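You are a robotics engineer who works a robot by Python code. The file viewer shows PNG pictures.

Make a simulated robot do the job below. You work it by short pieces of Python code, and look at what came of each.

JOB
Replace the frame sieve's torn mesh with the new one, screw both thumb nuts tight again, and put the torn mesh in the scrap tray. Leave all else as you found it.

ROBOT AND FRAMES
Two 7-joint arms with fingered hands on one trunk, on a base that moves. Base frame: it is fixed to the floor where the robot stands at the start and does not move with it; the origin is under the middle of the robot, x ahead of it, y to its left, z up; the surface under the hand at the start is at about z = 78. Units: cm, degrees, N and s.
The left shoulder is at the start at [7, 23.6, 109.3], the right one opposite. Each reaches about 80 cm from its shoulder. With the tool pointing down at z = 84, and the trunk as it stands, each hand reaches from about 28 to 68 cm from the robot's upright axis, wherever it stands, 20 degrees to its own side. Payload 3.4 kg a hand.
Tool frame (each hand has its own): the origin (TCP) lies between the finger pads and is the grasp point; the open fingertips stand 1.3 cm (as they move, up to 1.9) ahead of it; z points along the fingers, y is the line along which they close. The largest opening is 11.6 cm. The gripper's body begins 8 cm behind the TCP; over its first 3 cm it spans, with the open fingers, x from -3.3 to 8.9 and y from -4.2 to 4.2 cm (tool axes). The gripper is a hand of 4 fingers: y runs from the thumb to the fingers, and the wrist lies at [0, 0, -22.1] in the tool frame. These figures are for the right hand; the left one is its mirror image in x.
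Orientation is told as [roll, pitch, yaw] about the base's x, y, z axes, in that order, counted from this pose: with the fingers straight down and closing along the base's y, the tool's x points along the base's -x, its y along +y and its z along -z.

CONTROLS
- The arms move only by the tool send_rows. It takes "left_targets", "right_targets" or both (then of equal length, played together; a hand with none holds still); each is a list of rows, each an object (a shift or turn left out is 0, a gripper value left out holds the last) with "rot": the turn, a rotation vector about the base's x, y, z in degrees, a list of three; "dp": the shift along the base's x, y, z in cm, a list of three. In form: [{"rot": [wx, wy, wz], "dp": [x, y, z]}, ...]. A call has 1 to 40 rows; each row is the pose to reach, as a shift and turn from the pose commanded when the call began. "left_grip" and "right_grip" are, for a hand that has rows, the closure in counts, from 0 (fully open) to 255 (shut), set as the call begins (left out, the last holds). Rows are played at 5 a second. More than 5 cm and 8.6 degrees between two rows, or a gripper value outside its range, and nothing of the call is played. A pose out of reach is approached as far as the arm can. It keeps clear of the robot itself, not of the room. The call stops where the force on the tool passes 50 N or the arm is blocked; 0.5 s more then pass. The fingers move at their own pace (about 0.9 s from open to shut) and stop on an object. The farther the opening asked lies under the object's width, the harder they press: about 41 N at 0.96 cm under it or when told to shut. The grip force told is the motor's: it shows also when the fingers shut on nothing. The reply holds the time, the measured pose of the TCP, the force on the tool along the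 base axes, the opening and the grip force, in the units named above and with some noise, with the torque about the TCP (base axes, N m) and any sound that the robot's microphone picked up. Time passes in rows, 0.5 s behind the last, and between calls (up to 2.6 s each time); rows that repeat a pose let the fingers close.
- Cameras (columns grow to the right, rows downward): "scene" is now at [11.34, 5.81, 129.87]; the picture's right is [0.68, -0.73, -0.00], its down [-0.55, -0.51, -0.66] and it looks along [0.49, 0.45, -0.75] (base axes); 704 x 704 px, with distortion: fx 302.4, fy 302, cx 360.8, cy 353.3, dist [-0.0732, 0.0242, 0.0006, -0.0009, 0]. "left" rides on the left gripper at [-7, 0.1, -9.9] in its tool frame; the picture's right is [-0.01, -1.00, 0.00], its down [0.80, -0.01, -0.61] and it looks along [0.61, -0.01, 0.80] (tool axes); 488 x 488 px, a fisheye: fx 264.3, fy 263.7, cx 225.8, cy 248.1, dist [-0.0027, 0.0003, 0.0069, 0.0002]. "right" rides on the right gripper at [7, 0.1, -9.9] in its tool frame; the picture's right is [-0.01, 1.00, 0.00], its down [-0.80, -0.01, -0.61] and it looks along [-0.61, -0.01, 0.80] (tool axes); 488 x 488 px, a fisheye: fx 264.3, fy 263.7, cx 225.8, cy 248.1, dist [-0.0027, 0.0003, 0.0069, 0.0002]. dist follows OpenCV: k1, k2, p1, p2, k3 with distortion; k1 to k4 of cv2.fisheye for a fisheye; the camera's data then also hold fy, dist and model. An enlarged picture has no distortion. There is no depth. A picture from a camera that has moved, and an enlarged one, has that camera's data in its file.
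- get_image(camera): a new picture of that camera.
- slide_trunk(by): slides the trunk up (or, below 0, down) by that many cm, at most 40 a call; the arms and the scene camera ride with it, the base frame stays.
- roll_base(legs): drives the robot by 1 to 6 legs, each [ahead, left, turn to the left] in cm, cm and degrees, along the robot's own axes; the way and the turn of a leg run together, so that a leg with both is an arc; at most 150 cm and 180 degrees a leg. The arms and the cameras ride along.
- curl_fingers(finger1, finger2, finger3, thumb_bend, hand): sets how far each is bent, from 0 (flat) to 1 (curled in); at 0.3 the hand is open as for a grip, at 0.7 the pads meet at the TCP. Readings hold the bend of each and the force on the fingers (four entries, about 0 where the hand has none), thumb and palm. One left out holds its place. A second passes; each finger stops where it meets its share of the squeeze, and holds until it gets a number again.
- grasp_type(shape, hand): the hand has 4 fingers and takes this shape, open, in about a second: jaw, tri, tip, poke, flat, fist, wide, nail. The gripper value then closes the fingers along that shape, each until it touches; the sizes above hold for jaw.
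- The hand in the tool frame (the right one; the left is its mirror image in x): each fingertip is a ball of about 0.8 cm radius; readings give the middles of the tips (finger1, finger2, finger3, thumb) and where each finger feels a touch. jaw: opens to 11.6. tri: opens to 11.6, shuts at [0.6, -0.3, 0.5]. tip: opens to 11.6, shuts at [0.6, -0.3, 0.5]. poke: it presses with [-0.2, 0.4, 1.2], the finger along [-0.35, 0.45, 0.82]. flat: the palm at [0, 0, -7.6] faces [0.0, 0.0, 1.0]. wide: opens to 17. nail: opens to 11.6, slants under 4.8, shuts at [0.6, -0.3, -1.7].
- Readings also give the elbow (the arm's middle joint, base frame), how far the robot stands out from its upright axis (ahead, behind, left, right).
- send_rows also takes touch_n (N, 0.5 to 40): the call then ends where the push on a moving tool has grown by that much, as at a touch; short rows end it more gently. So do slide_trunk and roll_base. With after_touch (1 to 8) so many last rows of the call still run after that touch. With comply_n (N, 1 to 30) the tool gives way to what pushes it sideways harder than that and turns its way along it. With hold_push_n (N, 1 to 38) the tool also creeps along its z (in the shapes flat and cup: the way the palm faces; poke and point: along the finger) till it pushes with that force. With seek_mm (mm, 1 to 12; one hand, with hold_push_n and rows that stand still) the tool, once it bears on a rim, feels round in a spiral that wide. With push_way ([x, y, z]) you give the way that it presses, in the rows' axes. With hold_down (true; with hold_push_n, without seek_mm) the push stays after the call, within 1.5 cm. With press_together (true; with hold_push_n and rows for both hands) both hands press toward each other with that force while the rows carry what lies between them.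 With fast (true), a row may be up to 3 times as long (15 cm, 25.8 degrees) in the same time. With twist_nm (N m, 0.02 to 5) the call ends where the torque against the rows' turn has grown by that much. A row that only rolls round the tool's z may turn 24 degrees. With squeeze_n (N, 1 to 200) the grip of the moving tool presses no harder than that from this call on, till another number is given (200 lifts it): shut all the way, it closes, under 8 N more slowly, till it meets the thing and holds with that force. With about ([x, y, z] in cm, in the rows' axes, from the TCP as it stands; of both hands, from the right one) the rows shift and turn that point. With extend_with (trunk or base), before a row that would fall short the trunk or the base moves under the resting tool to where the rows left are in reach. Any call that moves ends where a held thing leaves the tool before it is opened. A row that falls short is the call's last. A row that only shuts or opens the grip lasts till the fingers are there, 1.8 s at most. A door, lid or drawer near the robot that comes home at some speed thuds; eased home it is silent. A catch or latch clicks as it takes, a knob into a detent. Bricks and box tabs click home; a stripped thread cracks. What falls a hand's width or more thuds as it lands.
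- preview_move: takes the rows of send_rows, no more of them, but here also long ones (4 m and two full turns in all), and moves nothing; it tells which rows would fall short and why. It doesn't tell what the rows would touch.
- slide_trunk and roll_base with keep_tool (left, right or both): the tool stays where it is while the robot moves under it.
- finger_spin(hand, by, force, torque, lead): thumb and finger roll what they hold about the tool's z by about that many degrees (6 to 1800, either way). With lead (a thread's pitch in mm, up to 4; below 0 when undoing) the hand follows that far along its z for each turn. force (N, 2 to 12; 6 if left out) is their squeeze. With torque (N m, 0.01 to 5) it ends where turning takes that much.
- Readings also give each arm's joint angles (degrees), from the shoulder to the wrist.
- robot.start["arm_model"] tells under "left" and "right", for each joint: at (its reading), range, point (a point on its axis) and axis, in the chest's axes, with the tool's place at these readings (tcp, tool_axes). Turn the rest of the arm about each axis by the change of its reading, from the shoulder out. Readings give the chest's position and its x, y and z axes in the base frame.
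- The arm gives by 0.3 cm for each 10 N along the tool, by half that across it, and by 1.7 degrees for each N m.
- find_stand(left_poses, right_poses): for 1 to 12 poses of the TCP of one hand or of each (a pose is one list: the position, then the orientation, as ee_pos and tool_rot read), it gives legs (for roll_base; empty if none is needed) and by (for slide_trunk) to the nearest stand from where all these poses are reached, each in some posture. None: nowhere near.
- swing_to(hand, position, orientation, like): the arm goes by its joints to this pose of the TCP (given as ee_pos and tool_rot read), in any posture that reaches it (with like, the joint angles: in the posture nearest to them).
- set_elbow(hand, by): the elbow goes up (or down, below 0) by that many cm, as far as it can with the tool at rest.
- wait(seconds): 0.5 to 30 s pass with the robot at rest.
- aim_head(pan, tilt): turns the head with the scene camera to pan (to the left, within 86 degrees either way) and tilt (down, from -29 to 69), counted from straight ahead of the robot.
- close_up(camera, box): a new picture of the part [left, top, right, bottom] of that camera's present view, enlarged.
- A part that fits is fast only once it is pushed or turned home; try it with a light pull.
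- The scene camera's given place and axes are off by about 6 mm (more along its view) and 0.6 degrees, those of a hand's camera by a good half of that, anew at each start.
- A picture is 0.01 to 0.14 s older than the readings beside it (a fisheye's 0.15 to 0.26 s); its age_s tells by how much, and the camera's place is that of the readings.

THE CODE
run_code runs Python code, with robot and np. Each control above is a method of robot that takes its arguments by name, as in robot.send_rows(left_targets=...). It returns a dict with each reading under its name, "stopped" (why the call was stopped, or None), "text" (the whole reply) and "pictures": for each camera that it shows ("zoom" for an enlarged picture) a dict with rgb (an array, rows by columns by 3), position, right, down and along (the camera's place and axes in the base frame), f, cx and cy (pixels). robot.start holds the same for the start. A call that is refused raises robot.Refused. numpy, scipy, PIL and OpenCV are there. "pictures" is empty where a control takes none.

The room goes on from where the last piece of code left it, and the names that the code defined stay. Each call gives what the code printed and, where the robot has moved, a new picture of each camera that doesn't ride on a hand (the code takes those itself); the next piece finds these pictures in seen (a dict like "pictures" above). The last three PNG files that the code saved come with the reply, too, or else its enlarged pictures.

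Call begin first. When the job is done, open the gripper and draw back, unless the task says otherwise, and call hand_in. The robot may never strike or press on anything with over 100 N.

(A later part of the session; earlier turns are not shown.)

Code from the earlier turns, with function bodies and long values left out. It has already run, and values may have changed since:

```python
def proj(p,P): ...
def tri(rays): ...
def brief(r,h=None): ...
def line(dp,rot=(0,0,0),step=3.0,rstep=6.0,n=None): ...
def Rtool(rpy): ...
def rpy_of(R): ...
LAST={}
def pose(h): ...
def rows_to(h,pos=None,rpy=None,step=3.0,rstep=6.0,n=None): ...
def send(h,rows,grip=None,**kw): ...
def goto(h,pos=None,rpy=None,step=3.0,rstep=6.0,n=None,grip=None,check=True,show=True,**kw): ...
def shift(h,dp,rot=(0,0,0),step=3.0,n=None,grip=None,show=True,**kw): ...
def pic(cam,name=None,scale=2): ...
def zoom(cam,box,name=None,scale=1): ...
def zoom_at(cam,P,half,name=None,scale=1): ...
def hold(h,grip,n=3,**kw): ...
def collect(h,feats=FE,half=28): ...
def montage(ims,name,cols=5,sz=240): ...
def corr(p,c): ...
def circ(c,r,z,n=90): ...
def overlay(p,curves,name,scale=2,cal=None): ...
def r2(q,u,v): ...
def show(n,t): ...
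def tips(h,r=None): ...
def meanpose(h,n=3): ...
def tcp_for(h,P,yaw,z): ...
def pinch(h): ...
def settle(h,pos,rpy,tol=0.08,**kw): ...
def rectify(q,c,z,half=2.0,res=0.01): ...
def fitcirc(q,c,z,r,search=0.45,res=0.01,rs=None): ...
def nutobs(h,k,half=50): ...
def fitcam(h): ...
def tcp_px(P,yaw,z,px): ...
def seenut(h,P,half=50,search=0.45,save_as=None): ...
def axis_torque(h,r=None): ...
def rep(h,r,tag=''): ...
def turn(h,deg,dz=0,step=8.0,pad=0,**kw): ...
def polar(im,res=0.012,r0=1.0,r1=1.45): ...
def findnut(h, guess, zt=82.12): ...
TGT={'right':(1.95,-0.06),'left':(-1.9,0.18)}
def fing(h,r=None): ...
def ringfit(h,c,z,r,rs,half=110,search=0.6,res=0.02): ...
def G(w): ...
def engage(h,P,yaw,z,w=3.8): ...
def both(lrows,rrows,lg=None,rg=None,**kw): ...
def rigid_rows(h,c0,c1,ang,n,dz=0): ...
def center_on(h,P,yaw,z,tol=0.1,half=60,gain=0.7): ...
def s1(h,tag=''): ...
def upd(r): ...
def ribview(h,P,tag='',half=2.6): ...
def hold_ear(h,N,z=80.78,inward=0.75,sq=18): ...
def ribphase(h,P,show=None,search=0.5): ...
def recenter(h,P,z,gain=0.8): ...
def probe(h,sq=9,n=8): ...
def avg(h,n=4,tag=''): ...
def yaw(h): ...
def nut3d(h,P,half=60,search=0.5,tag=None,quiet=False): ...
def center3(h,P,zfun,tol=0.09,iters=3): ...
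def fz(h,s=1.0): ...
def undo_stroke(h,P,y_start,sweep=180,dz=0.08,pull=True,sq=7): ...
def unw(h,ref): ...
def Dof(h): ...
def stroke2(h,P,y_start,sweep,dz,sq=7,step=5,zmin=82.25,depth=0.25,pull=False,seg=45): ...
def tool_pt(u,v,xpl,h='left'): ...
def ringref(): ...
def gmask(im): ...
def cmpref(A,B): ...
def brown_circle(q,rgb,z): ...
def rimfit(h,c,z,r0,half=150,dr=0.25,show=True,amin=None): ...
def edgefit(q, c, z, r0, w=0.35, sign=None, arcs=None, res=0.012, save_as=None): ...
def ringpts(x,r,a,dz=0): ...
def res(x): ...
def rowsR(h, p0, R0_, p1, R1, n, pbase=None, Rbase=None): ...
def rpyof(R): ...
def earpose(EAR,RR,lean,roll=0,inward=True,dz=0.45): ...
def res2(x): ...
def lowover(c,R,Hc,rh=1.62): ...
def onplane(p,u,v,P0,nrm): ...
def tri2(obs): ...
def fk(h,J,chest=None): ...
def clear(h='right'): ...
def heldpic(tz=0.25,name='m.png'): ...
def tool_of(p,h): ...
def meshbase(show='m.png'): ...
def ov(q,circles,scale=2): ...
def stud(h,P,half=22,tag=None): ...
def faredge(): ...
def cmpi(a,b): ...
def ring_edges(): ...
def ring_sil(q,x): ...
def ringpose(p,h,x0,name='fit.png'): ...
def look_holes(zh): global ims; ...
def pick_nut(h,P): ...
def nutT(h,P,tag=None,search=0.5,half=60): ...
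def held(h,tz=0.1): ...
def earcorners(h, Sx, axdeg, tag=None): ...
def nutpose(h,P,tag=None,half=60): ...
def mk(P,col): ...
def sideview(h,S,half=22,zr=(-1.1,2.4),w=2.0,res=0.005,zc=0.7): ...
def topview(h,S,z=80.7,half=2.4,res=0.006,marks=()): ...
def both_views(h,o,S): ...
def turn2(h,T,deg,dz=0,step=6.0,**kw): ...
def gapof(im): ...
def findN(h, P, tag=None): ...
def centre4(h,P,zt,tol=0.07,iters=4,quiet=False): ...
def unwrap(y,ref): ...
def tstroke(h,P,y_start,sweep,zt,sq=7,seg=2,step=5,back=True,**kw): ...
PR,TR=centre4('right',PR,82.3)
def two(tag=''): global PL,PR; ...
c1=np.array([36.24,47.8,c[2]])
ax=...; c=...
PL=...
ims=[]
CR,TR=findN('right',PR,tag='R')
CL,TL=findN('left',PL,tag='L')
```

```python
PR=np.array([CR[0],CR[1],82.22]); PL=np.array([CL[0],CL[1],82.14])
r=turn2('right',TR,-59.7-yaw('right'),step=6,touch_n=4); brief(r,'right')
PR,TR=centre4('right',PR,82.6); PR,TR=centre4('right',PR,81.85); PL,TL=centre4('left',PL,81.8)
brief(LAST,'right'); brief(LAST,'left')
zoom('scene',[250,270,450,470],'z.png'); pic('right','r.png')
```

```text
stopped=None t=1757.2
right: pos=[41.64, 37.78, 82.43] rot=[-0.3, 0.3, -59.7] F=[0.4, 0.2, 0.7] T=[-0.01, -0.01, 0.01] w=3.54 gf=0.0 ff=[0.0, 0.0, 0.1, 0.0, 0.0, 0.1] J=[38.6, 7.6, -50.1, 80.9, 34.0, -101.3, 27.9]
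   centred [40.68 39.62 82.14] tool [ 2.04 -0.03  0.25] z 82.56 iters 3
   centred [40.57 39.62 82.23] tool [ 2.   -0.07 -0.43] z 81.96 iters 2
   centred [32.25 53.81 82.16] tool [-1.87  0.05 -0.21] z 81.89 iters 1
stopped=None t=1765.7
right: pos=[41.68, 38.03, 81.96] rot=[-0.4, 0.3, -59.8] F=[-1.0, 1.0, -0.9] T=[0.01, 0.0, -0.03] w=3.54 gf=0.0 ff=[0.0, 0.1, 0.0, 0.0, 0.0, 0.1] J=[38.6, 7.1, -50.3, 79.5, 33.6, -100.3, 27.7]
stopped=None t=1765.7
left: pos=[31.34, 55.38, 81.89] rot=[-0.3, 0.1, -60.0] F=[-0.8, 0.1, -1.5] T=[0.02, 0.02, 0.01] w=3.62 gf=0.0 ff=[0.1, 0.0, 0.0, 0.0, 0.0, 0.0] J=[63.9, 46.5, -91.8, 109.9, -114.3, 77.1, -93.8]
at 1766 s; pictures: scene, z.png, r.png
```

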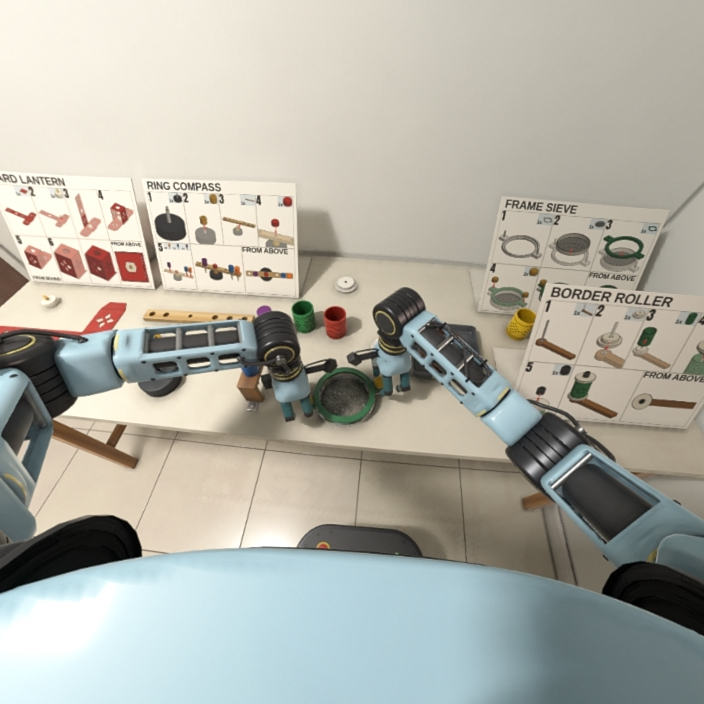

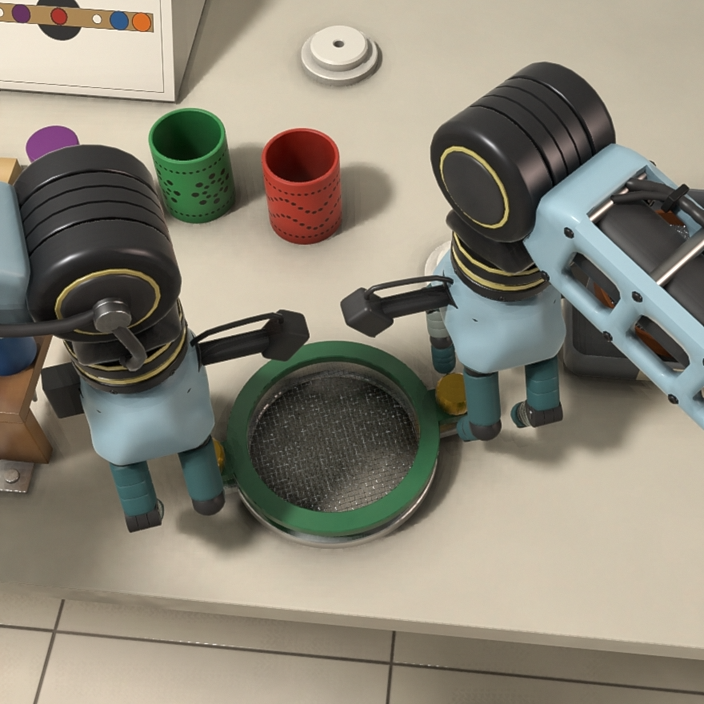

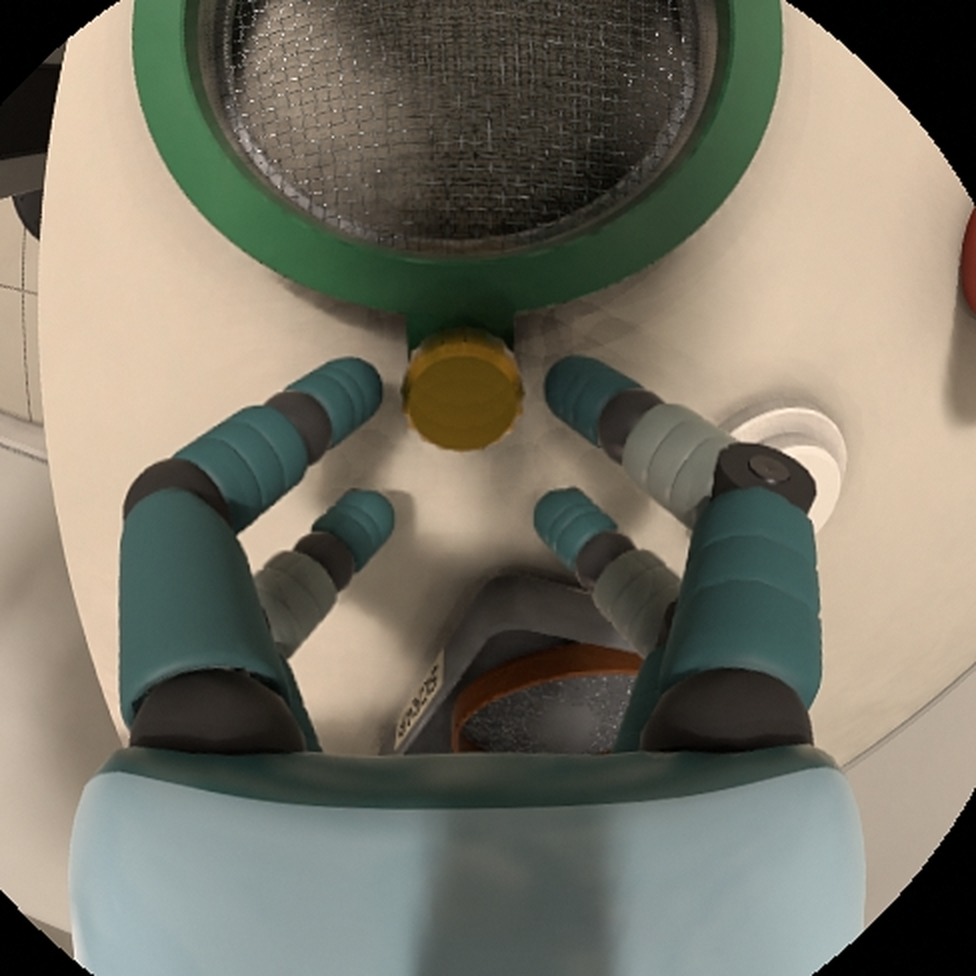

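```python
NP={'left':PL,'right':PR}
def axis_now():
    d=NP['left']-NP['right']; return np.degrees(np.arctan2(d[1],d[0]))
def look(h):
    C,T=findN(h,NP[h]); NP[h]=np.array([C[0],C[1],NP[h][2]]); return C,T
def centre5(h,tz=-0.35,tol=0.06,iters=5):
    for k in range(iters):
        upd(robot.wait(seconds=0.5)); C,T=look(h)
        e=np.array([T[0]-TGT[h][0],T[1]-TGT[h][1],T[2]-tz])
        if np.hypot(*e[:2])<tol and abs(e[2])<0.12: break
        if k<iters-1: shift(h,(pose(h)[1]@e)*(0.9 if np.linalg.norm(e)>0.25 else 0.65),step=0.4,show=False,touch_n=6)
    return C,T
def tzm(h,n=3):
    v=[]
    for i in range(n): upd(robot.wait(seconds=0.5)); v.append(axis_torque(h))
    return np.mean(v)
def xstroke(h,a0=24,a1=-24,sq=7,twist=0.12,step=4,tz=-0.35,release=True):
    o='left' if h=='right' else 'right'; y0=axis_now()-180
    C,T=look(h); d=y0+a0-yaw(h)
    if abs(d)>2: turn2(h,T,d,step=8,touch_n=6)
    C,T=centre5(h,tz); hold(h,255,7,squeeze_n=sq); C,T0=look(h); ya=yaw(h)
    r=turn2(h,T0,a1-a0,dz=0.1*(a1-a0)/360,step=step,touch_n=8,twist_nm=twist)
    t=tzm(h,2); C,T=look(h); Co,To=look(o); R=pose(h)[1]; ff=LAST[h+'_finger forces']
    print(f"{h} {ya}->{yaw(h)} Tz {t:.3f} D {Dof(h):.2f} ff {ff[0]},{ff[4]} F {(R.T@LAST[h+'_mean force']).round(1)} tool {T0.round(2)}->{T.round(2)} | holder {To.round(2)} F {(pose(o)[1].T@LAST[o+'_mean force']).round(1)} gf {LAST[o+'_finger_force']} ax {axis_now():.1f}",(r['stopped'] or '')[:90],[l for l in r['text'].split('\n') if 'sound' in l] or '')
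    if release: hold(h,G(3.4),3)
    return r,t,T,To
C,T=centre5('left'); print(T.round(2)); hold('left',255,7,squeeze_n=7); fing('left')
for k in range(4):
    r,t,T,To=xstroke('right')
    if r['stopped'] or t>0.09 or abs(To[0]+1.88)>0.25 or To[2]>-0.05: break
pic('right','r.png')
```

```text
[-1.87  0.05 -0.36]
None tip w 1.1 gf 6.5 bend [0.66, 0.71, 0.73, 0.63] [[-1.87, 1.5, 0.36], [1.84, 0.6, 0.45], [2.02, -0.19, 0.35], [-1.87, -1.59, 0.42]] [5.4, 0.0, 0.0, 0.0, 4.9, 0.0]
right -35.5->-56.5 Tz 0.041 D 0.67 ff 0.0,0.1 F [-0.3 -0.3 -0.8] tool [ 2.48  0.02 -0.31]->[ 3.83 -0.38 -0.12] | holder [-0.13  0.05 -0.23] F [-0.2 -0.4 -3.1] gf 6.9 ax 118.2 stopped in row 7 (right hand): the force on the tool changed by as much as was asked; the
at 1783 s; pictures: scene, r.png
```

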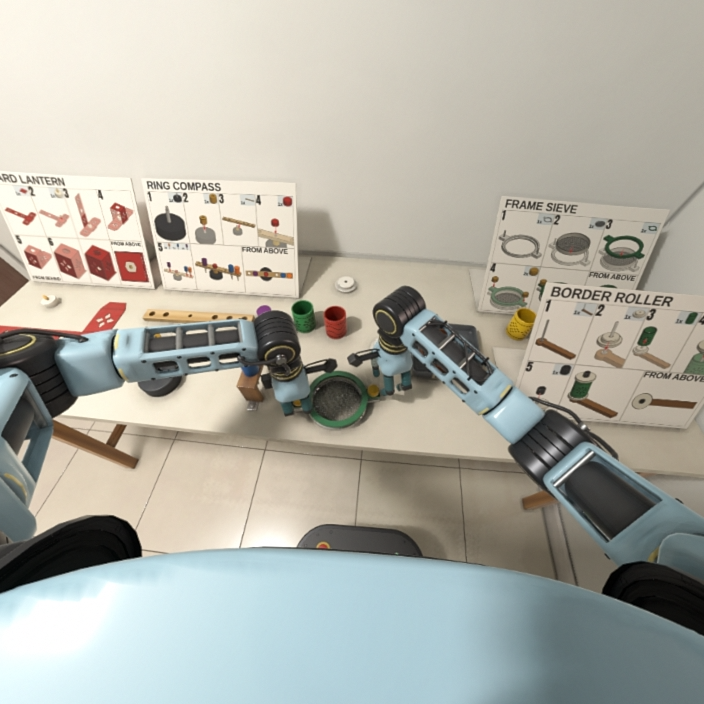

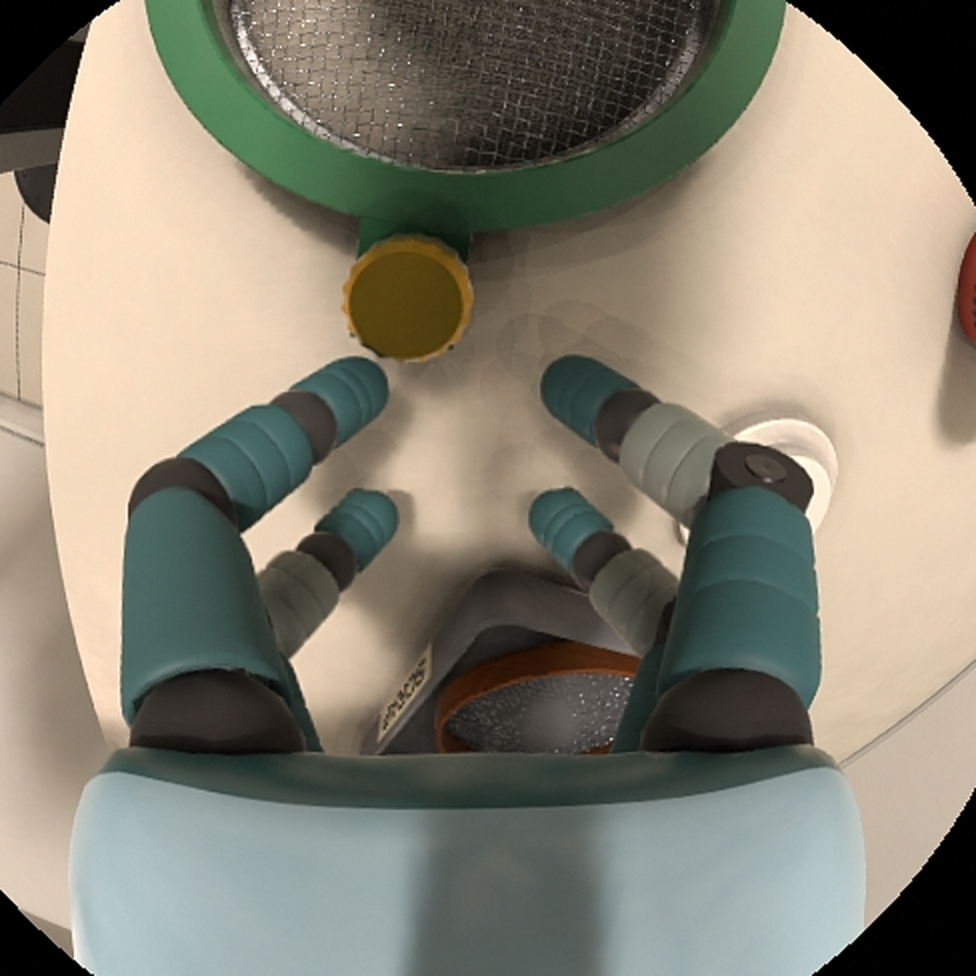

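```python
fing('left'); print(LAST.get('left_touch')); brief(LAST,'left'); brief(LAST,'right')
pic('left','l.png'); zoom('scene',[250,300,450,500],'z.png')
```

```text
stopped in row 3 (left hand): the held thing left the tool; the commanded pose is now the measured one tip w 0.47 gf 6.7 bend [0.73, 0.72, 0.72, 0.67] [[-1.92, 0.28, 0.1], [1.84, 0.44, 0.47], [1.89, -0.41, 0.51], [-1.88, -0.75, 0.2]] [0.9, 0.0, 0.0, 0.1, 2.5, 0.1]
[[-1.63, 0.4, 0.17], None, None, [-2.13, -0.65, 1.06]]
stopped=stopped in row 3 (left hand): the held thing left the tool; the commanded pose is now the measured one t=1783.2
left: pos=[31.15, 55.36, 81.93] rot=[-0.3, 0.4, -60.1] F=[0.2, -0.1, 2.1] T=[-0.05, 0.0, -0.02] w=0.47 gf=6.7 ff=[0.9, 0.0, 0.0, 0.1, 2.5, 0.1] J=[64.1, 46.4, -91.8, 110.0, -114.1, 77.7, -93.7]
stopped=stopped in row 3 (left hand): the held thing left the tool; the commanded pose is now the measured one t=1783.2
right: pos=[41.62, 37.82, 82.17] rot=[-0.5, 0.2, -56.6] F=[0.5, -0.3, 0.6] T=[0.0, -0.01, 0.01] w=3.25 gf=0.0 ff=[0.1, 0.0, 0.1, 0.0, 0.1, 0.0] J=[39.5, 7.9, -51.5, 80.1, 35.2, -100.5, 25.5]
at 1783 s; pictures: l.png, z.png
```

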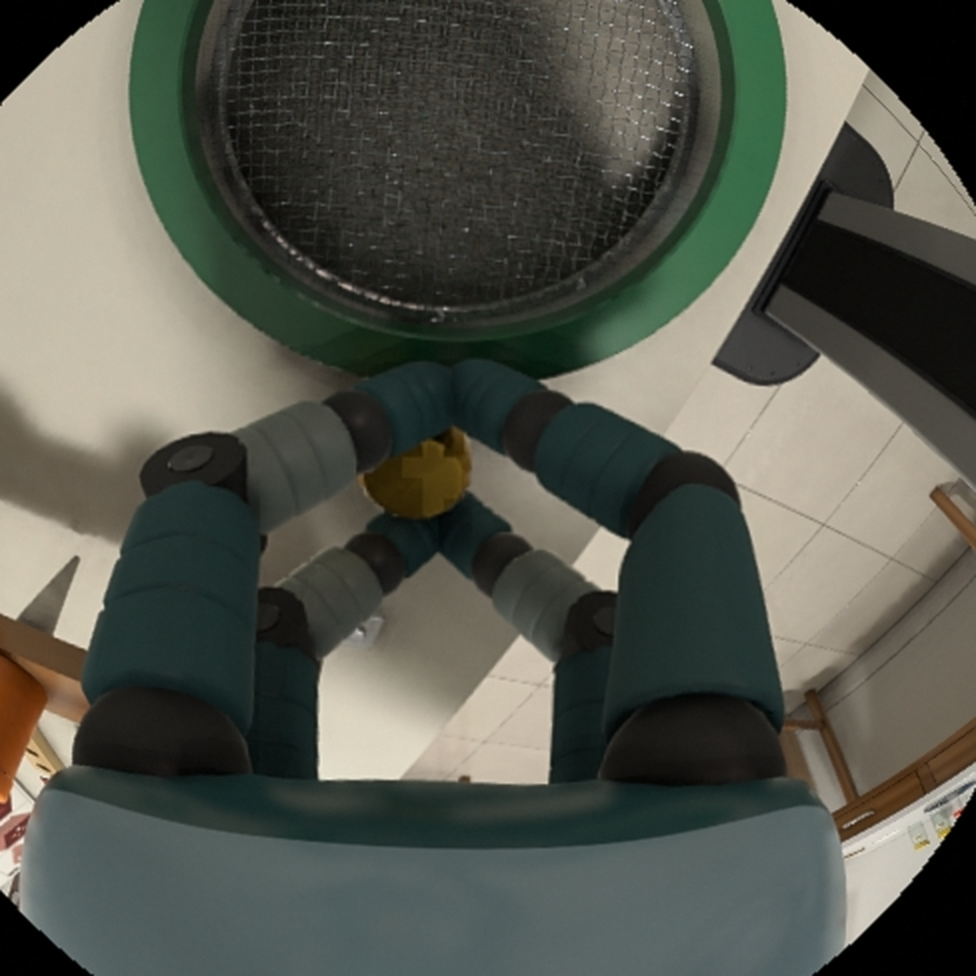

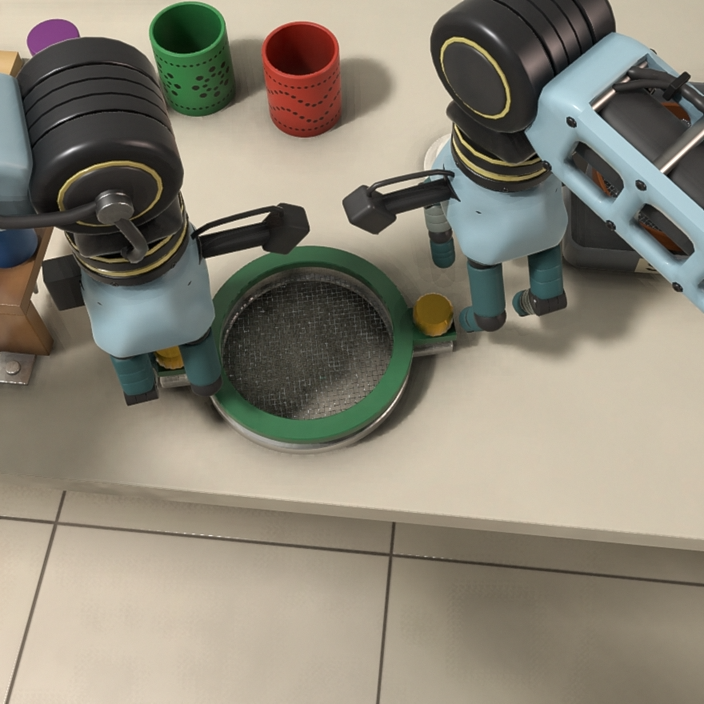

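```python
shift('left',[0,0,0.5],n=2,show=False)
hold('left',G(3.6),4); shift('left',[0,0,1.7],step=0.6,touch_n=5)
upd(robot.wait(seconds=0.5)); CL,TL=look('left'); CR,TR=look('right'); print(CL.round(2),TL.round(2),CR.round(2),TR.round(2),axis_now())
C,T=centre5('left',tz=1.9); print(C.round(2),T.round(2))
hold('left',G(0.0)-3,6,squeeze_n=4); fing('left')
pic('left','l.png')
```

```text
stopped=None t=1787.5
left: pos=[31.31, 55.54, 83.96] rot=[-0.3, 0.4, -60.1] F=[0.4, 0.1, 0.0] T=[-0.03, 0.02, -0.03] w=3.58 gf=0.1 ff=[0.0, 0.1, 0.0, 0.0, 0.0, 0.1] J=[65.9, 47.3, -90.4, 112.2, -112.0, 80.2, -93.3]
[34.52 58.   80.96] [0.68 4.11 3.19] [37.47 41.04 82.25] [ 4.83 -1.68 -0.14] 99.84140084933291
[34.59 57.22 82.16] [-1.91  0.12  1.9 ]
None tip w 0.0 gf 4.0 bend [0.7, 0.71, 0.71, 0.7] [[-1.85, 0.67, 0.5], [1.86, 0.62, 0.53], [1.94, -0.59, 0.46], [-1.93, -0.48, 0.49]] [0.0, 0.0, 0.0, 0.1, 0.0, 0.0]
at 1798 s; pictures: scene, l.png
```

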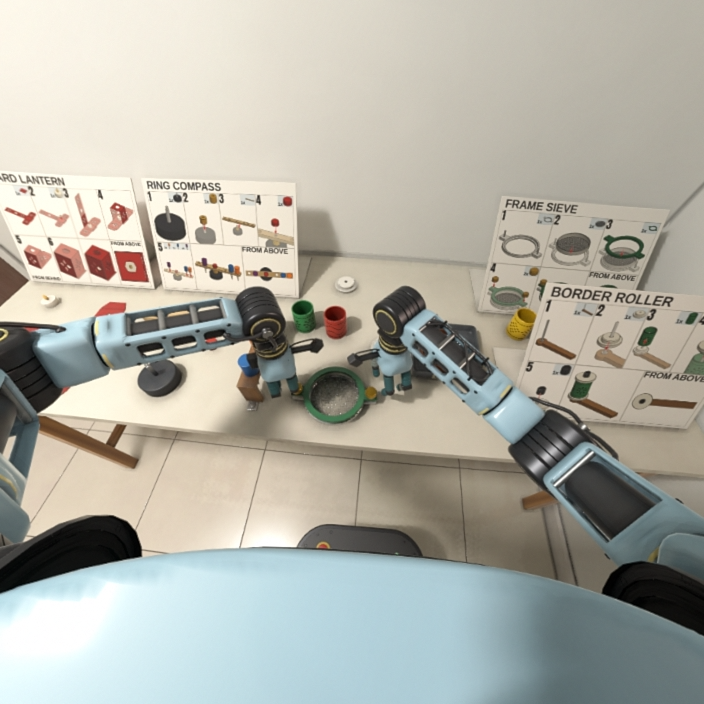

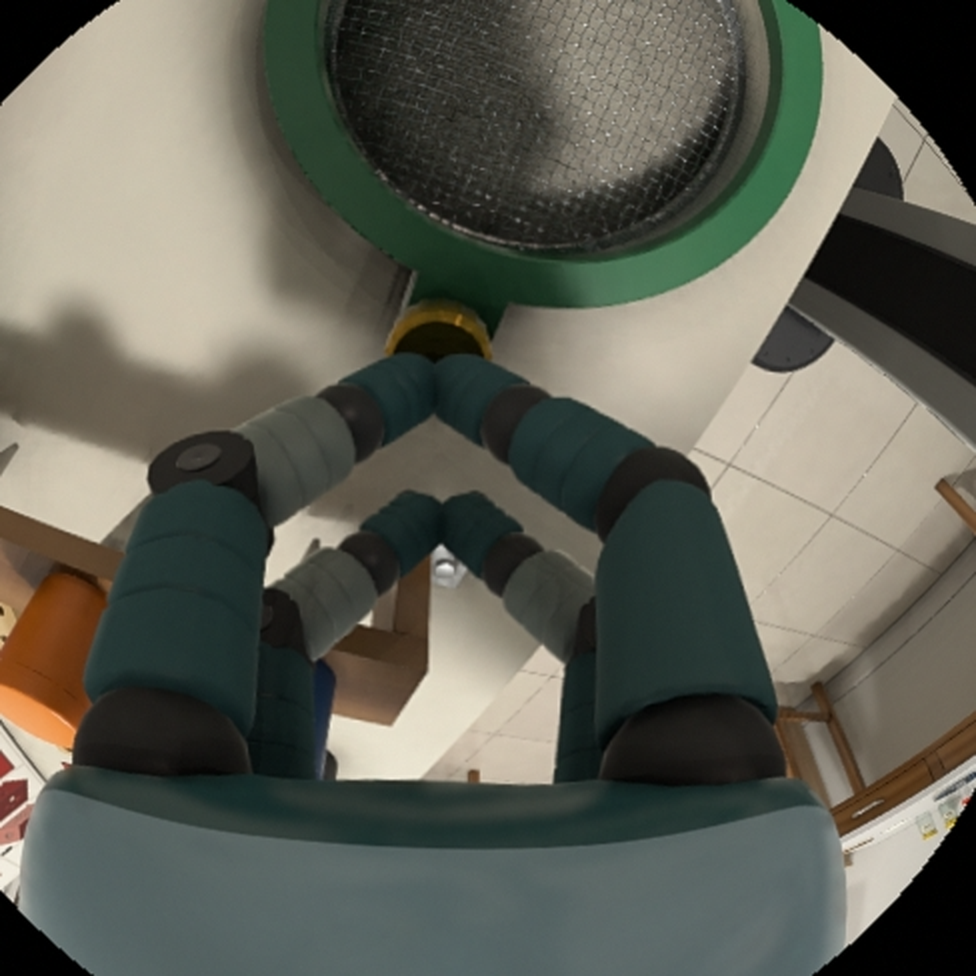

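```python
brief(LAST,'left')
r=shift('left',[0,0,-0.9],n=6,touch_n=3)
r=hold('left',None,8,hold_push_n=12,hold_down=True) if False else upd(robot.send_rows(left_targets=[dict(dp=[0,0,0],rot=[0,0,0])]*8,hold_push_n=12,hold_down=True))
brief(r,'left'); fing('left'); print(r.get('left_touch'))
upd(robot.wait(seconds=1)); brief(LAST,'left')
CR,TR=look('right'); print(CR.round(2),TR.round(2))
pic('left','l.png'); zoom('scene',[220,290,420,490],'z.png')
```

```text
stopped=None t=1798.0
left: pos=[33.63, 58.8, 84.08] rot=[-0.3, 0.4, -60.1] F=[0.4, 0.3, -0.4] T=[-0.01, -0.01, 0.03] w=0.0 gf=4.0 ff=[0.0, 0.0, 0.0, 0.1, 0.0, 0.0] J=[66.7, 49.3, -89.3, 106.8, -109.7, 78.9, -100.8]
stopped=stopped in row 5 (left hand): the force on the tool changed by as much as was asked; the commanded pose now lies on the row's line, as far along as the tool got t=1799.4
left: pos=[33.56, 58.81, 83.79] rot=[-0.3, 0.4, -60.1] F=[-0.3, -0.8, 0.4] T=[0.02, 0.04, 0.0] w=0.0 gf=4.1 ff=[0.0, 0.0, 0.0, 0.0, 0.0, 0.1] J=[66.4, 48.9, -89.4, 106.3, -109.9, 78.5, -100.8]
stopped=None t=1801.3
left: pos=[33.8, 58.8, 83.79] rot=[-0.1, 0.1, -60.0] F=[-0.6, 2.7, 12.4] T=[-0.15, -0.1, -0.01] w=0.0 gf=4.4 ff=[0.0, 0.0, 0.0, 0.0, 0.0, 0.1] J=[66.2, 48.9, -89.4, 106.0, -110.1, 78.0, -101.0]
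None tip w 0.0 gf 4.4 bend [0.71, 0.71, 0.71, 0.7] [[-1.93, 0.6, 0.51], [1.86, 0.62, 0.53], [1.94, -0.59, 0.46], [-1.93, -0.48, 0.49]] [0.0, 0.0, 0.0, 0.0, 0.0, 0.1]
None
stopped=None t=1802.3
left: pos=[33.8, 58.8, 83.79] rot=[0.0, 0.1, -60.1] F=[-1.4, 3.3, 12.6] T=[-0.17, -0.14, 0.06] w=0.0 gf=4.1 ff=[0.1, 0.1, 0.1, 0.1, 0.0, 0.1] J=[66.2, 48.9, -89.4, 105.9, -110.1, 78.0, -101.1]
[37.56 40.97 82.3 ] [ 4.8  -1.64 -0.1 ]
at 1802 s; pictures: scene, l.png, z.png
```

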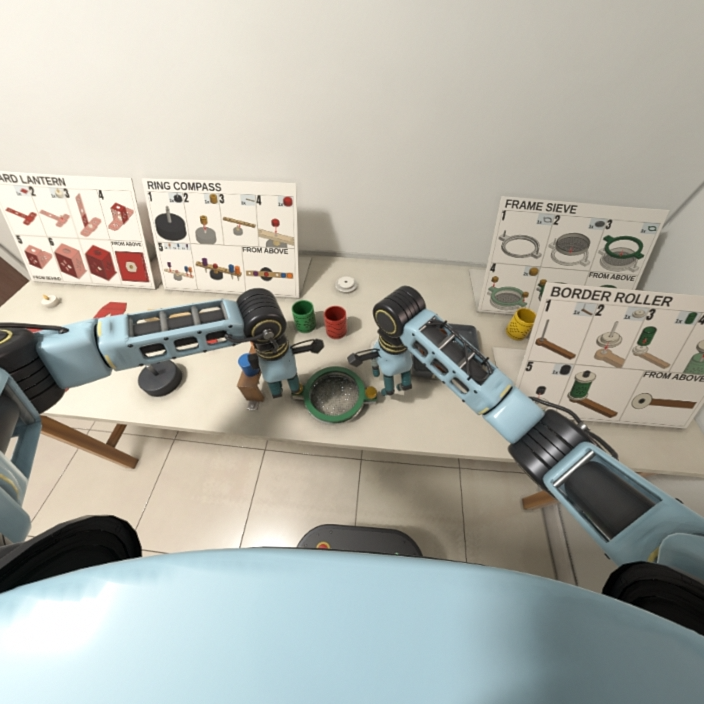

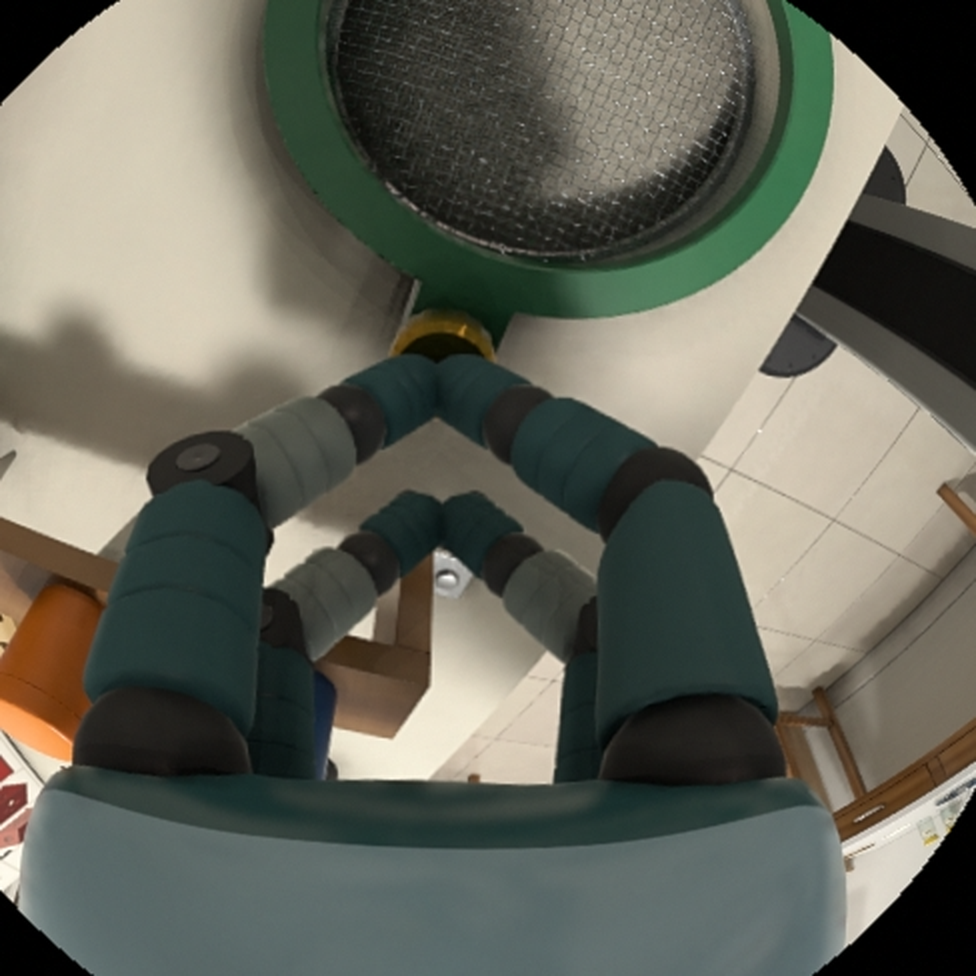

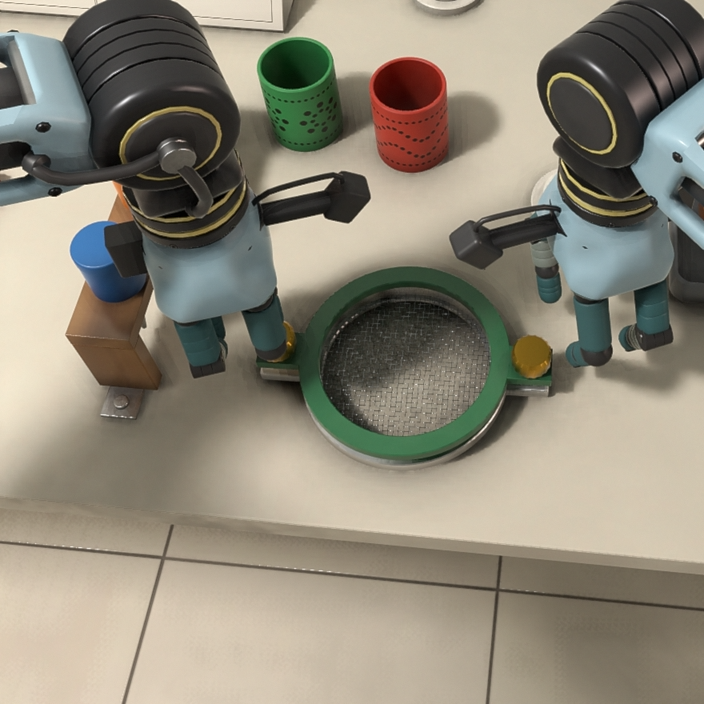

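```python
h='right'
NP['left']=np.array([34.6,57.2,82.16])
shift(h,[0,0,1.9],step=0.7,show=False,touch_n=5)
C,T=centre5(h,tz=1.8); print(C.round(2),T.round(2),axis_now())
C,T=centre5(h,tz=-0.3); print(C.round(2),T.round(2)); brief(LAST,h)
hold(h,255,7,squeeze_n=7); fing(h); C,T=look(h); print(C.round(2),T.round(2),LAST['right_touch']); brief(LAST,h); brief(LAST,'left')
zoom_at(h,NP[h],110,'z.png')
```

```text
[37.55 40.85 82.32] [ 2.05 -0.07  1.79] 100.24217671832527
[37.55 41.02 82.18] [ 1.98 -0.05 -0.25]
stopped=None t=1811.7
right: pos=[38.69, 39.35, 82.15] rot=[-0.5, 0.2, -56.6] F=[-0.1, 0.0, 0.2] T=[0.04, 0.03, -0.02] w=3.25 gf=0.1 ff=[0.1, 0.0, 0.0, 0.0, 0.0, 0.0] J=[37.0, 6.7, -53.1, 84.1, 33.6, -102.0, 29.4]
None tip w 1.56 gf 7.1 bend [0.63, 0.71, 0.71, 0.62] [[1.94, 1.88, 0.39], [-1.86, 0.57, 0.2], [-1.85, -0.6, 0.3], [1.87, -1.78, 0.38]] [5.6, 0.0, 0.0, 0.0, 6.5, 0.1]
[37.55 41.01 82.18] [ 1.99 -0.01 -0.29] [[1.9, 1.3, 0.37], None, None, [1.93, -1.32, 0.47]]
stopped=None t=1813.7
right: pos=[38.68, 39.32, 82.11] rot=[-0.6, 0.1, -56.5] F=[0.0, -1.1, -0.9] T=[-0.01, 0.0, 0.02] w=1.56 gf=7.1 ff=[5.6, 0.0, 0.0, 0.0, 6.5, 0.1] J=[36.9, 6.8, -53.1, 84.1, 33.5, -102.0, 29.3]
stopped=None t=1813.7
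left: pos=[33.81, 58.79, 83.79] rot=[0.0, 0.1, -60.1] F=[-0.4, 3.8, 11.3] T=[-0.14, -0.14, 0.04] w=0.0 gf=4.0 ff=[0.0, 0.0, 0.0, 0.0, 0.0, 0.1] J=[66.2, 48.9, -89.4, 105.9, -110.1, 78.0, -101.1]
at 1814 s; pictures: scene, z.png
```

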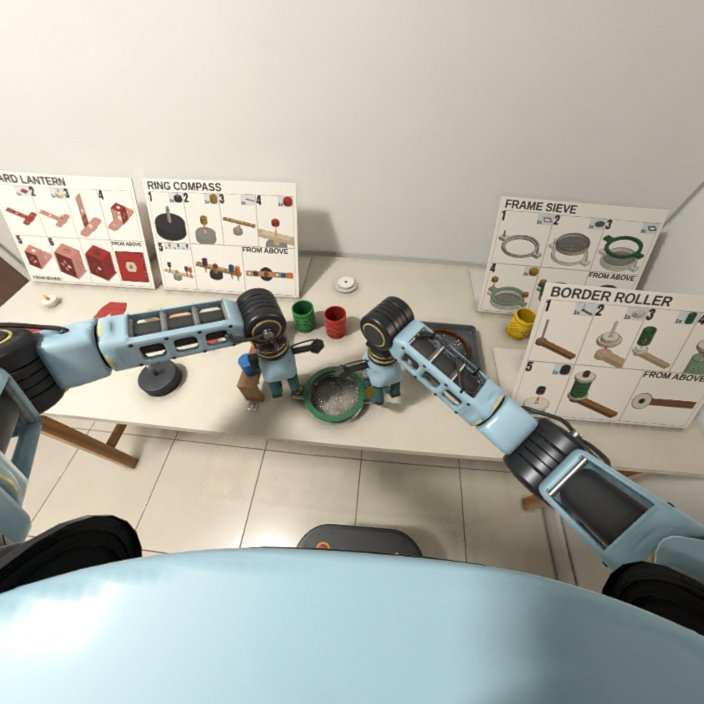

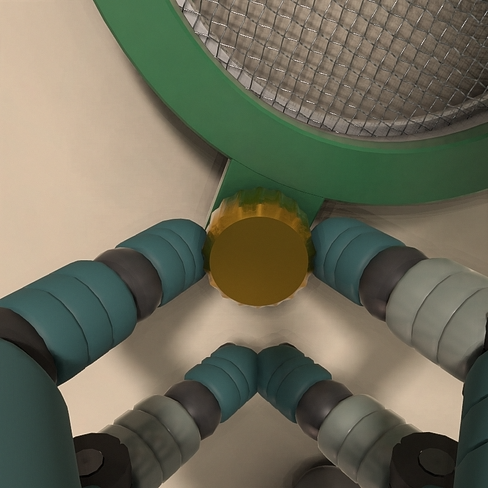

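```python
def xturn(h,deg,T0,twist=0.12,step=4,tag=''):
    o='left' if h=='right' else 'right'; ya=yaw(h)
    r=turn2(h,T0,deg,dz=0.1*deg/360,step=step,touch_n=8,twist_nm=twist)
    t=tzm(h,2); C,T=look(h); R=pose(h)[1]; ff=LAST[h+'_finger forces']
    print(f"{tag}{h} {ya}->{yaw(h)} Tz {t:.3f} D {Dof(h):.2f} ff {ff[0]},{ff[4]} F {(R.T@LAST[h+'_mean force']).round(1)} tool {T0.round(2)}->{T.round(2)} nut {C.round(2)} | holder F {LAST[o+'_mean force']}",(r['stopped'] or '')[:100],[l for l in r['text'].split('\n') if 'sound' in l] or '')
    return r,t,T
def xgrip(h,a0=24,sq=7,tz=-0.3):
    y0=axis_now()-180
    C,T=look(h); d=y0+a0-yaw(h)
    if abs(d)>2:
        r=turn2(h,T,d,step=8,touch_n=6)
        if r['stopped']: print('back turn stopped',r['stopped']); return None
    C,T=centre5(h,tz)
    if np.hypot(T[0]-TGT[h][0],T[1]-TGT[h][1])>0.14: print('not centred',T); return None
    hold(h,255,7,squeeze_n=sq); C,T0=look(h)
    if abs(T0[0]-TGT[h][0])>0.2: print('moved on closing',T.round(2),T0.round(2)); hold(h,G(3.4),3); return None
    return T0
r,t,T=xturn(h,-47,T); hold(h,G(3.4),3)
for k in range(3):
    if r['stopped'] or t>0.09: break
    T0=xgrip(h)
    if T0 is None: break
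    r,t,T=xturn(h,-48,T0); hold(h,G(3.4),3)
zoom_at(h,NP[h],110,'z.png')
```

```text
right -56.5->-103.7 Tz -0.030 D 1.83 ff 5.9,5.6 F [-1.3  0.4  1. ] tool [ 1.99 -0.01 -0.29]->[ 1.98  0.04 -0.19] nut [37.64 40.96 82.36] | holder F [0.22, 1.16, 11.87]  
right -55.3->-103.5 Tz -0.002 D 1.85 ff 6.8,6.4 F [ 0.6  0.7 -0.9] tool [ 1.95  0.02 -0.28]->[ 1.97  0.02 -0.28] nut [37.57 40.84 82.18] | holder F [0.85, 0.54, 11.35]  
right -55.7->-103.4 Tz 0.030 D 1.89 ff 3.3,2.3 F [ 0.1  0.9 -0.7] tool [ 2.09 -0.08 -0.24]->[ 2.01 -0.01 -0.33] nut [37.54 40.89 82.25] | holder F [1.03, 0.22, 11.37]  
right -56.1->-103.7 Tz 0.053 D 1.84 ff 6.0,6.3 F [0.  0.  0.1] tool [ 2.06 -0.03 -0.44]->[ 2.04 -0.07 -0.42] nut [37.41 40.85 82.22] | holder F [0.96, 0.33, 11.13]
at 1854 s; pictures: scene, z.png
```

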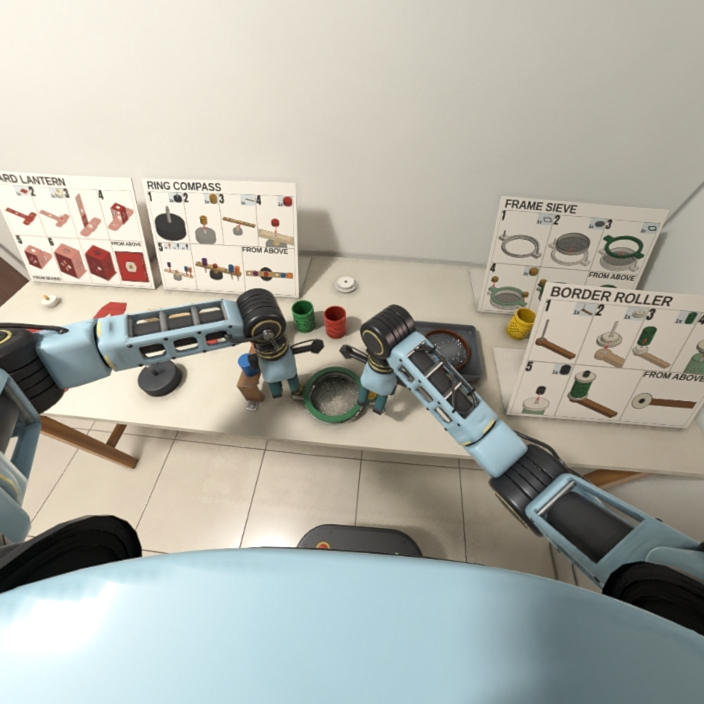

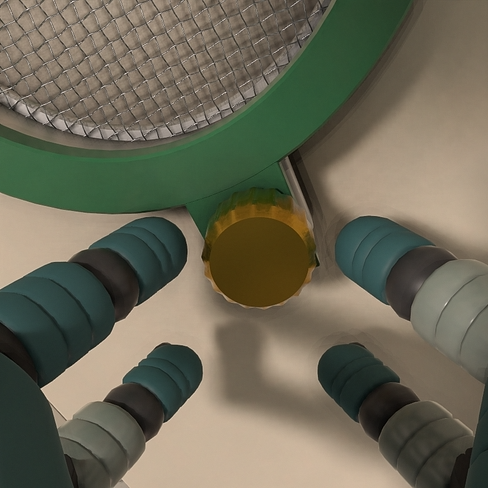

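```python
for k in range(6):
    T0=xgrip(h)
    if T0 is None: break
    r,t,T=xturn(h,-48,T0)
    if r['stopped'] or t>0.08: print(r['text'][:300]); break
    hold(h,G(3.4),3)
zoom_at(h,NP[h],110,'z.png'); fing(h); clear()
```

```text
right -56.8->-104.1 Tz 0.030 D 1.86 ff 5.7,6.3 F [ 2.3 -0.7 -0.3] tool [ 2.05 -0.07 -0.35]->[ 2.12 -0.09 -0.37] nut [37.34 41.05 82.29] | holder F [0.95, -0.21, 11.32]  
right -56.7->-104.5 Tz 0.037 D 1.86 ff 2.9,2.0 F [-0.   1.3 -0.5] tool [ 2.06  0.02 -0.23]->[ 1.98  0.04 -0.28] nut [37.47 40.82 82.22] | holder F [1.24, 0.4, 10.98]  
right -56.3->-103.9 Tz 0.023 D 1.84 ff 5.2,5.2 F [-0.3 -0.4  0.1] tool [ 1.98 -0.04 -0.35]->[ 2.04  0.03 -0.33] nut [37.4  40.8  82.16] | holder F [0.5, -0.05, 11.3]  
right -56.5->-104.5 Tz 0.026 D 1.92 ff 5.7,6.1 F [-2.7 -0.1 -0.6] tool [ 2.06 -0.06 -0.32]->[ 2.19 -0.08 -0.33] nut [37.25 40.9  82.31] | holder F [-0.32, 1.48, 11.55]  
right -57.0->-104.9 Tz 0.014 D 1.85 ff 6.5,6.5 F [-0.7 -0.3  0. ] tool [ 2.08 -0.03 -0.38]->[ 2.04 -0.05 -0.35] nut [37.17 40.88 82.08] | holder F [-0.38, 0.22, 12.09]  
right -57.0->-104.9 Tz 0.035 D 1.82 ff 5.7,5.4 F [-0.5  0.6 -0.3] tool [ 2.08 -0.11 -0.32]->[ 2.13 -0.13 -0.33] nut [36.98 40.82 82.24] | holder F [-0.1, 0.76, 11.82]  
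None tip w 3.46 gf 0.0 bend [0.58, 0.58, 0.59, 0.58] [[1.83, 2.52, 0.52], [-1.93, 2.56, 0.5], [-1.93, -2.6, 0.5], [1.78, -2.5, 0.43]] [0.1, 0.0, 0.0, 0.0, 0.0, 0.1]
elbow [20.  13.8 97.8] axis-to-board-top: upper 36.5 fore 30.7
at 1926 s; pictures: scene, z.png
```

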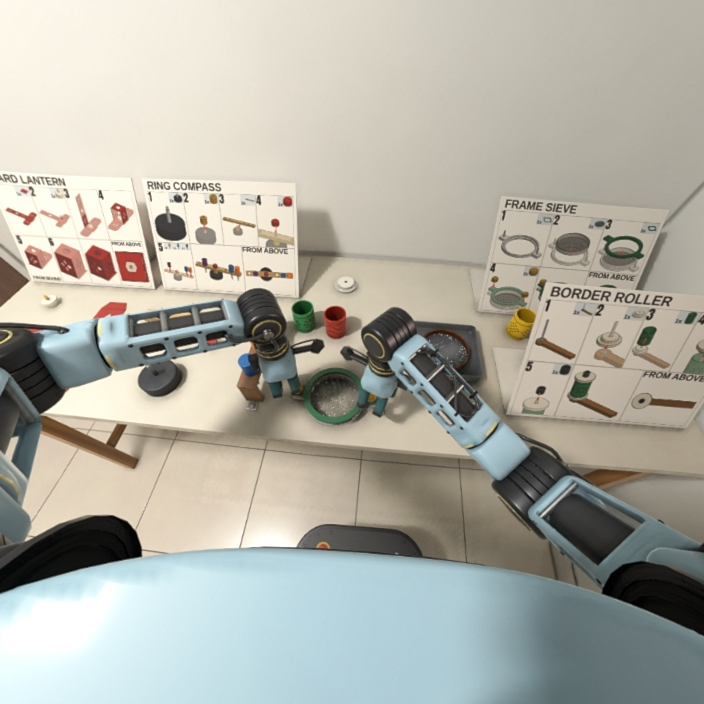

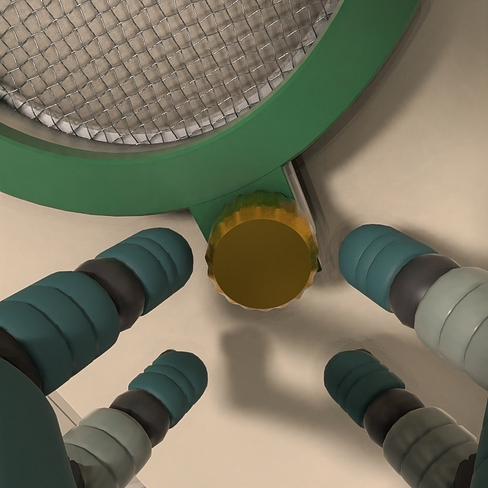

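```python
print(LAST['right_joint angles'])
for k in range(4):
    T0=xgrip(h)
    if T0 is None: break
    r,t,T=xturn(h,-48,T0)
    if r['stopped'] or t>0.08: print(r['text'][:300]); break
    hold(h,G(3.4),3)
zoom_at(h,NP[h],110,'z.png'); fing(h); clear(); print(LAST['right_joint angles'])
```

```text
[27.7, 3.7, -45.6, 90.1, 23.4, -106.6, 73.3]
right -57.9->-105.7 Tz 0.020 D 1.86 ff 6.3,5.8 F [-0.8  0.9  0.4] tool [ 2.03 -0.06 -0.33]->[ 1.99 -0.06 -0.3 ] nut [36.93 40.76 82.22] | holder F [0.07, 0.74, 11.59]  
right -58.1->-106.0 Tz 0.023 D 1.91 ff 2.9,2.9 F [0.1 0.4 0.5] tool [ 2.03 -0.04 -0.31]->[ 1.98 -0.06 -0.34] nut [36.78 40.83 82.2 ] | holder F [-0.1, -0.12, 11.26]  
right -58.7->-106.6 Tz 0.038 D 1.75 ff 2.6,2.0 F [ 0.3  0.6 -0.4] tool [ 2.   -0.14 -0.32]->[ 2.01 -0.13 -0.4 ] nut [36.67 40.78 82.2 ] | holder F [-0.53, 0.68, 11.81]  
right -58.7->-106.8 Tz 0.002 D 1.65 ff 2.0,2.2 F [-0.5  0.2 -0.3] tool [ 2.06 -0.02 -0.28]->[ 2.02 -0.06 -0.22] nut [36.6  40.82 82.23] | holder F [1.78, -0.42, 10.88]  
None tip w 3.44 gf 0.0 bend [0.58, 0.58, 0.58, 0.58] [[1.97, 2.5, 0.53], [-1.93, 2.48, 0.49], [-1.93, -2.46, 0.47], [1.81, -2.58, 0.43]] [0.0, 0.0, 0.0, 0.0, 0.0, 0.0]
elbow [19.8 13.5 97.8] axis-to-board-top: upper 36.8 fore 31.0
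[27.4, 4.1, -46.2, 91.2, 23.6, -106.7, 75.9]
at 1973 s; pictures: scene, z.png
```

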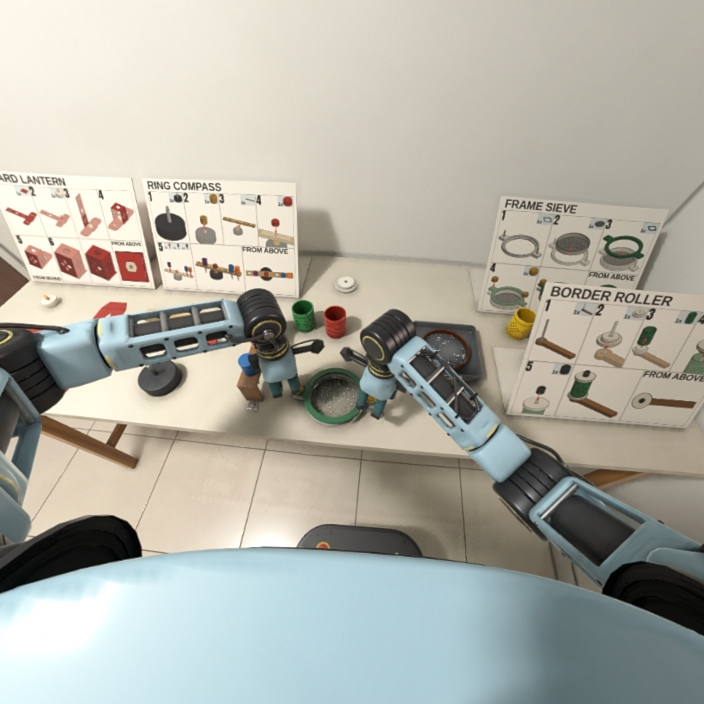

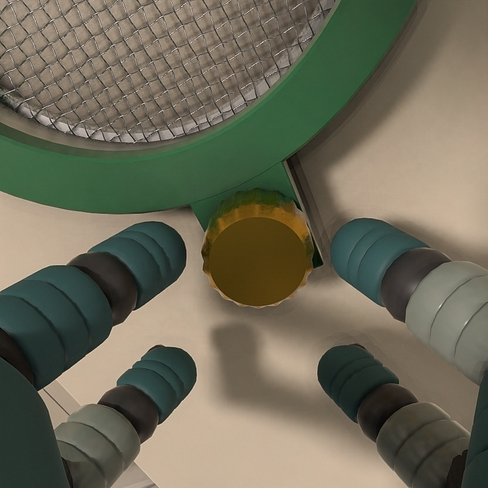

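```python
T0=xgrip(h); fing(h); ims=[]
C,ph=ribphase(h,NP[h],'0')
for i in range(5):
    r=turn2(h,T0,-7,step=3.5,touch_n=8,twist_nm=0.12); t0=axis_torque(h); upd(robot.wait(seconds=0.5))
    print(yaw(h),'Tz',round(t0,3),round(axis_torque(h),3),LAST['right_finger forces'],r['stopped']); C,ph=ribphase(h,NP[h],str(i+1))
montage(ims,'m.png',3,400)
```

```text
None tip w 1.1 gf 7.4 bend [0.65, 0.72, 0.71, 0.63] [[1.84, 1.44, 0.41], [-1.81, 0.37, 0.41], [-1.94, -0.51, 0.4], [1.85, -1.61, 0.4]] [6.3, 0.0, 0.0, 0.0, 6.2, 0.0]
   nut [36.51 40.87 82.22] r=1.08 tool [ 2.13 -0.03 -0.49] rib 14.9 q=0.0263
-65.7 Tz 0.078 0.042 [6.6, 0.0, 0.0, 0.0, 6.1, 0.0] None
   nut [36.49 40.64 82.22] r=1.08 tool [ 2.04 -0.13 -0.47] rib 10.9 q=0.0251
-72.6 Tz 0.03 0.028 [5.9, 0.0, 0.0, 0.0, 7.0, 0.1] None
   nut [36.55 40.84 82.22] r=1.1 tool [ 2.35 -0.14 -0.38] rib 4.1 q=0.0215
-79.9 Tz 0.073 0.07 [6.4, 0.1, 0.0, 0.0, 5.4, 0.0] None
   nut [36.55 40.68 82.22] r=1.1 tool [ 2.09 -0.06 -0.31] rib 0.1 q=0.0233
-86.8 Tz 0.034 -0.006 [6.2, 0.0, 0.0, 0.0, 5.7, 0.0] None
   nut [36.65 40.92 82.22] r=1.08 tool [ 2.16 -0.03 -0.37] rib 13.9 q=0.0260
-93.7 Tz 0.062 0.059 [6.3, 0.1, 0.1, 0.1, 5.6, 0.0] None
   nut [36.56 40.84 82.22] r=1.1 tool [ 2.23 -0.12 -0.36] rib 7.2 q=0.0248
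at 1988 s; pictures: scene, m.png
```

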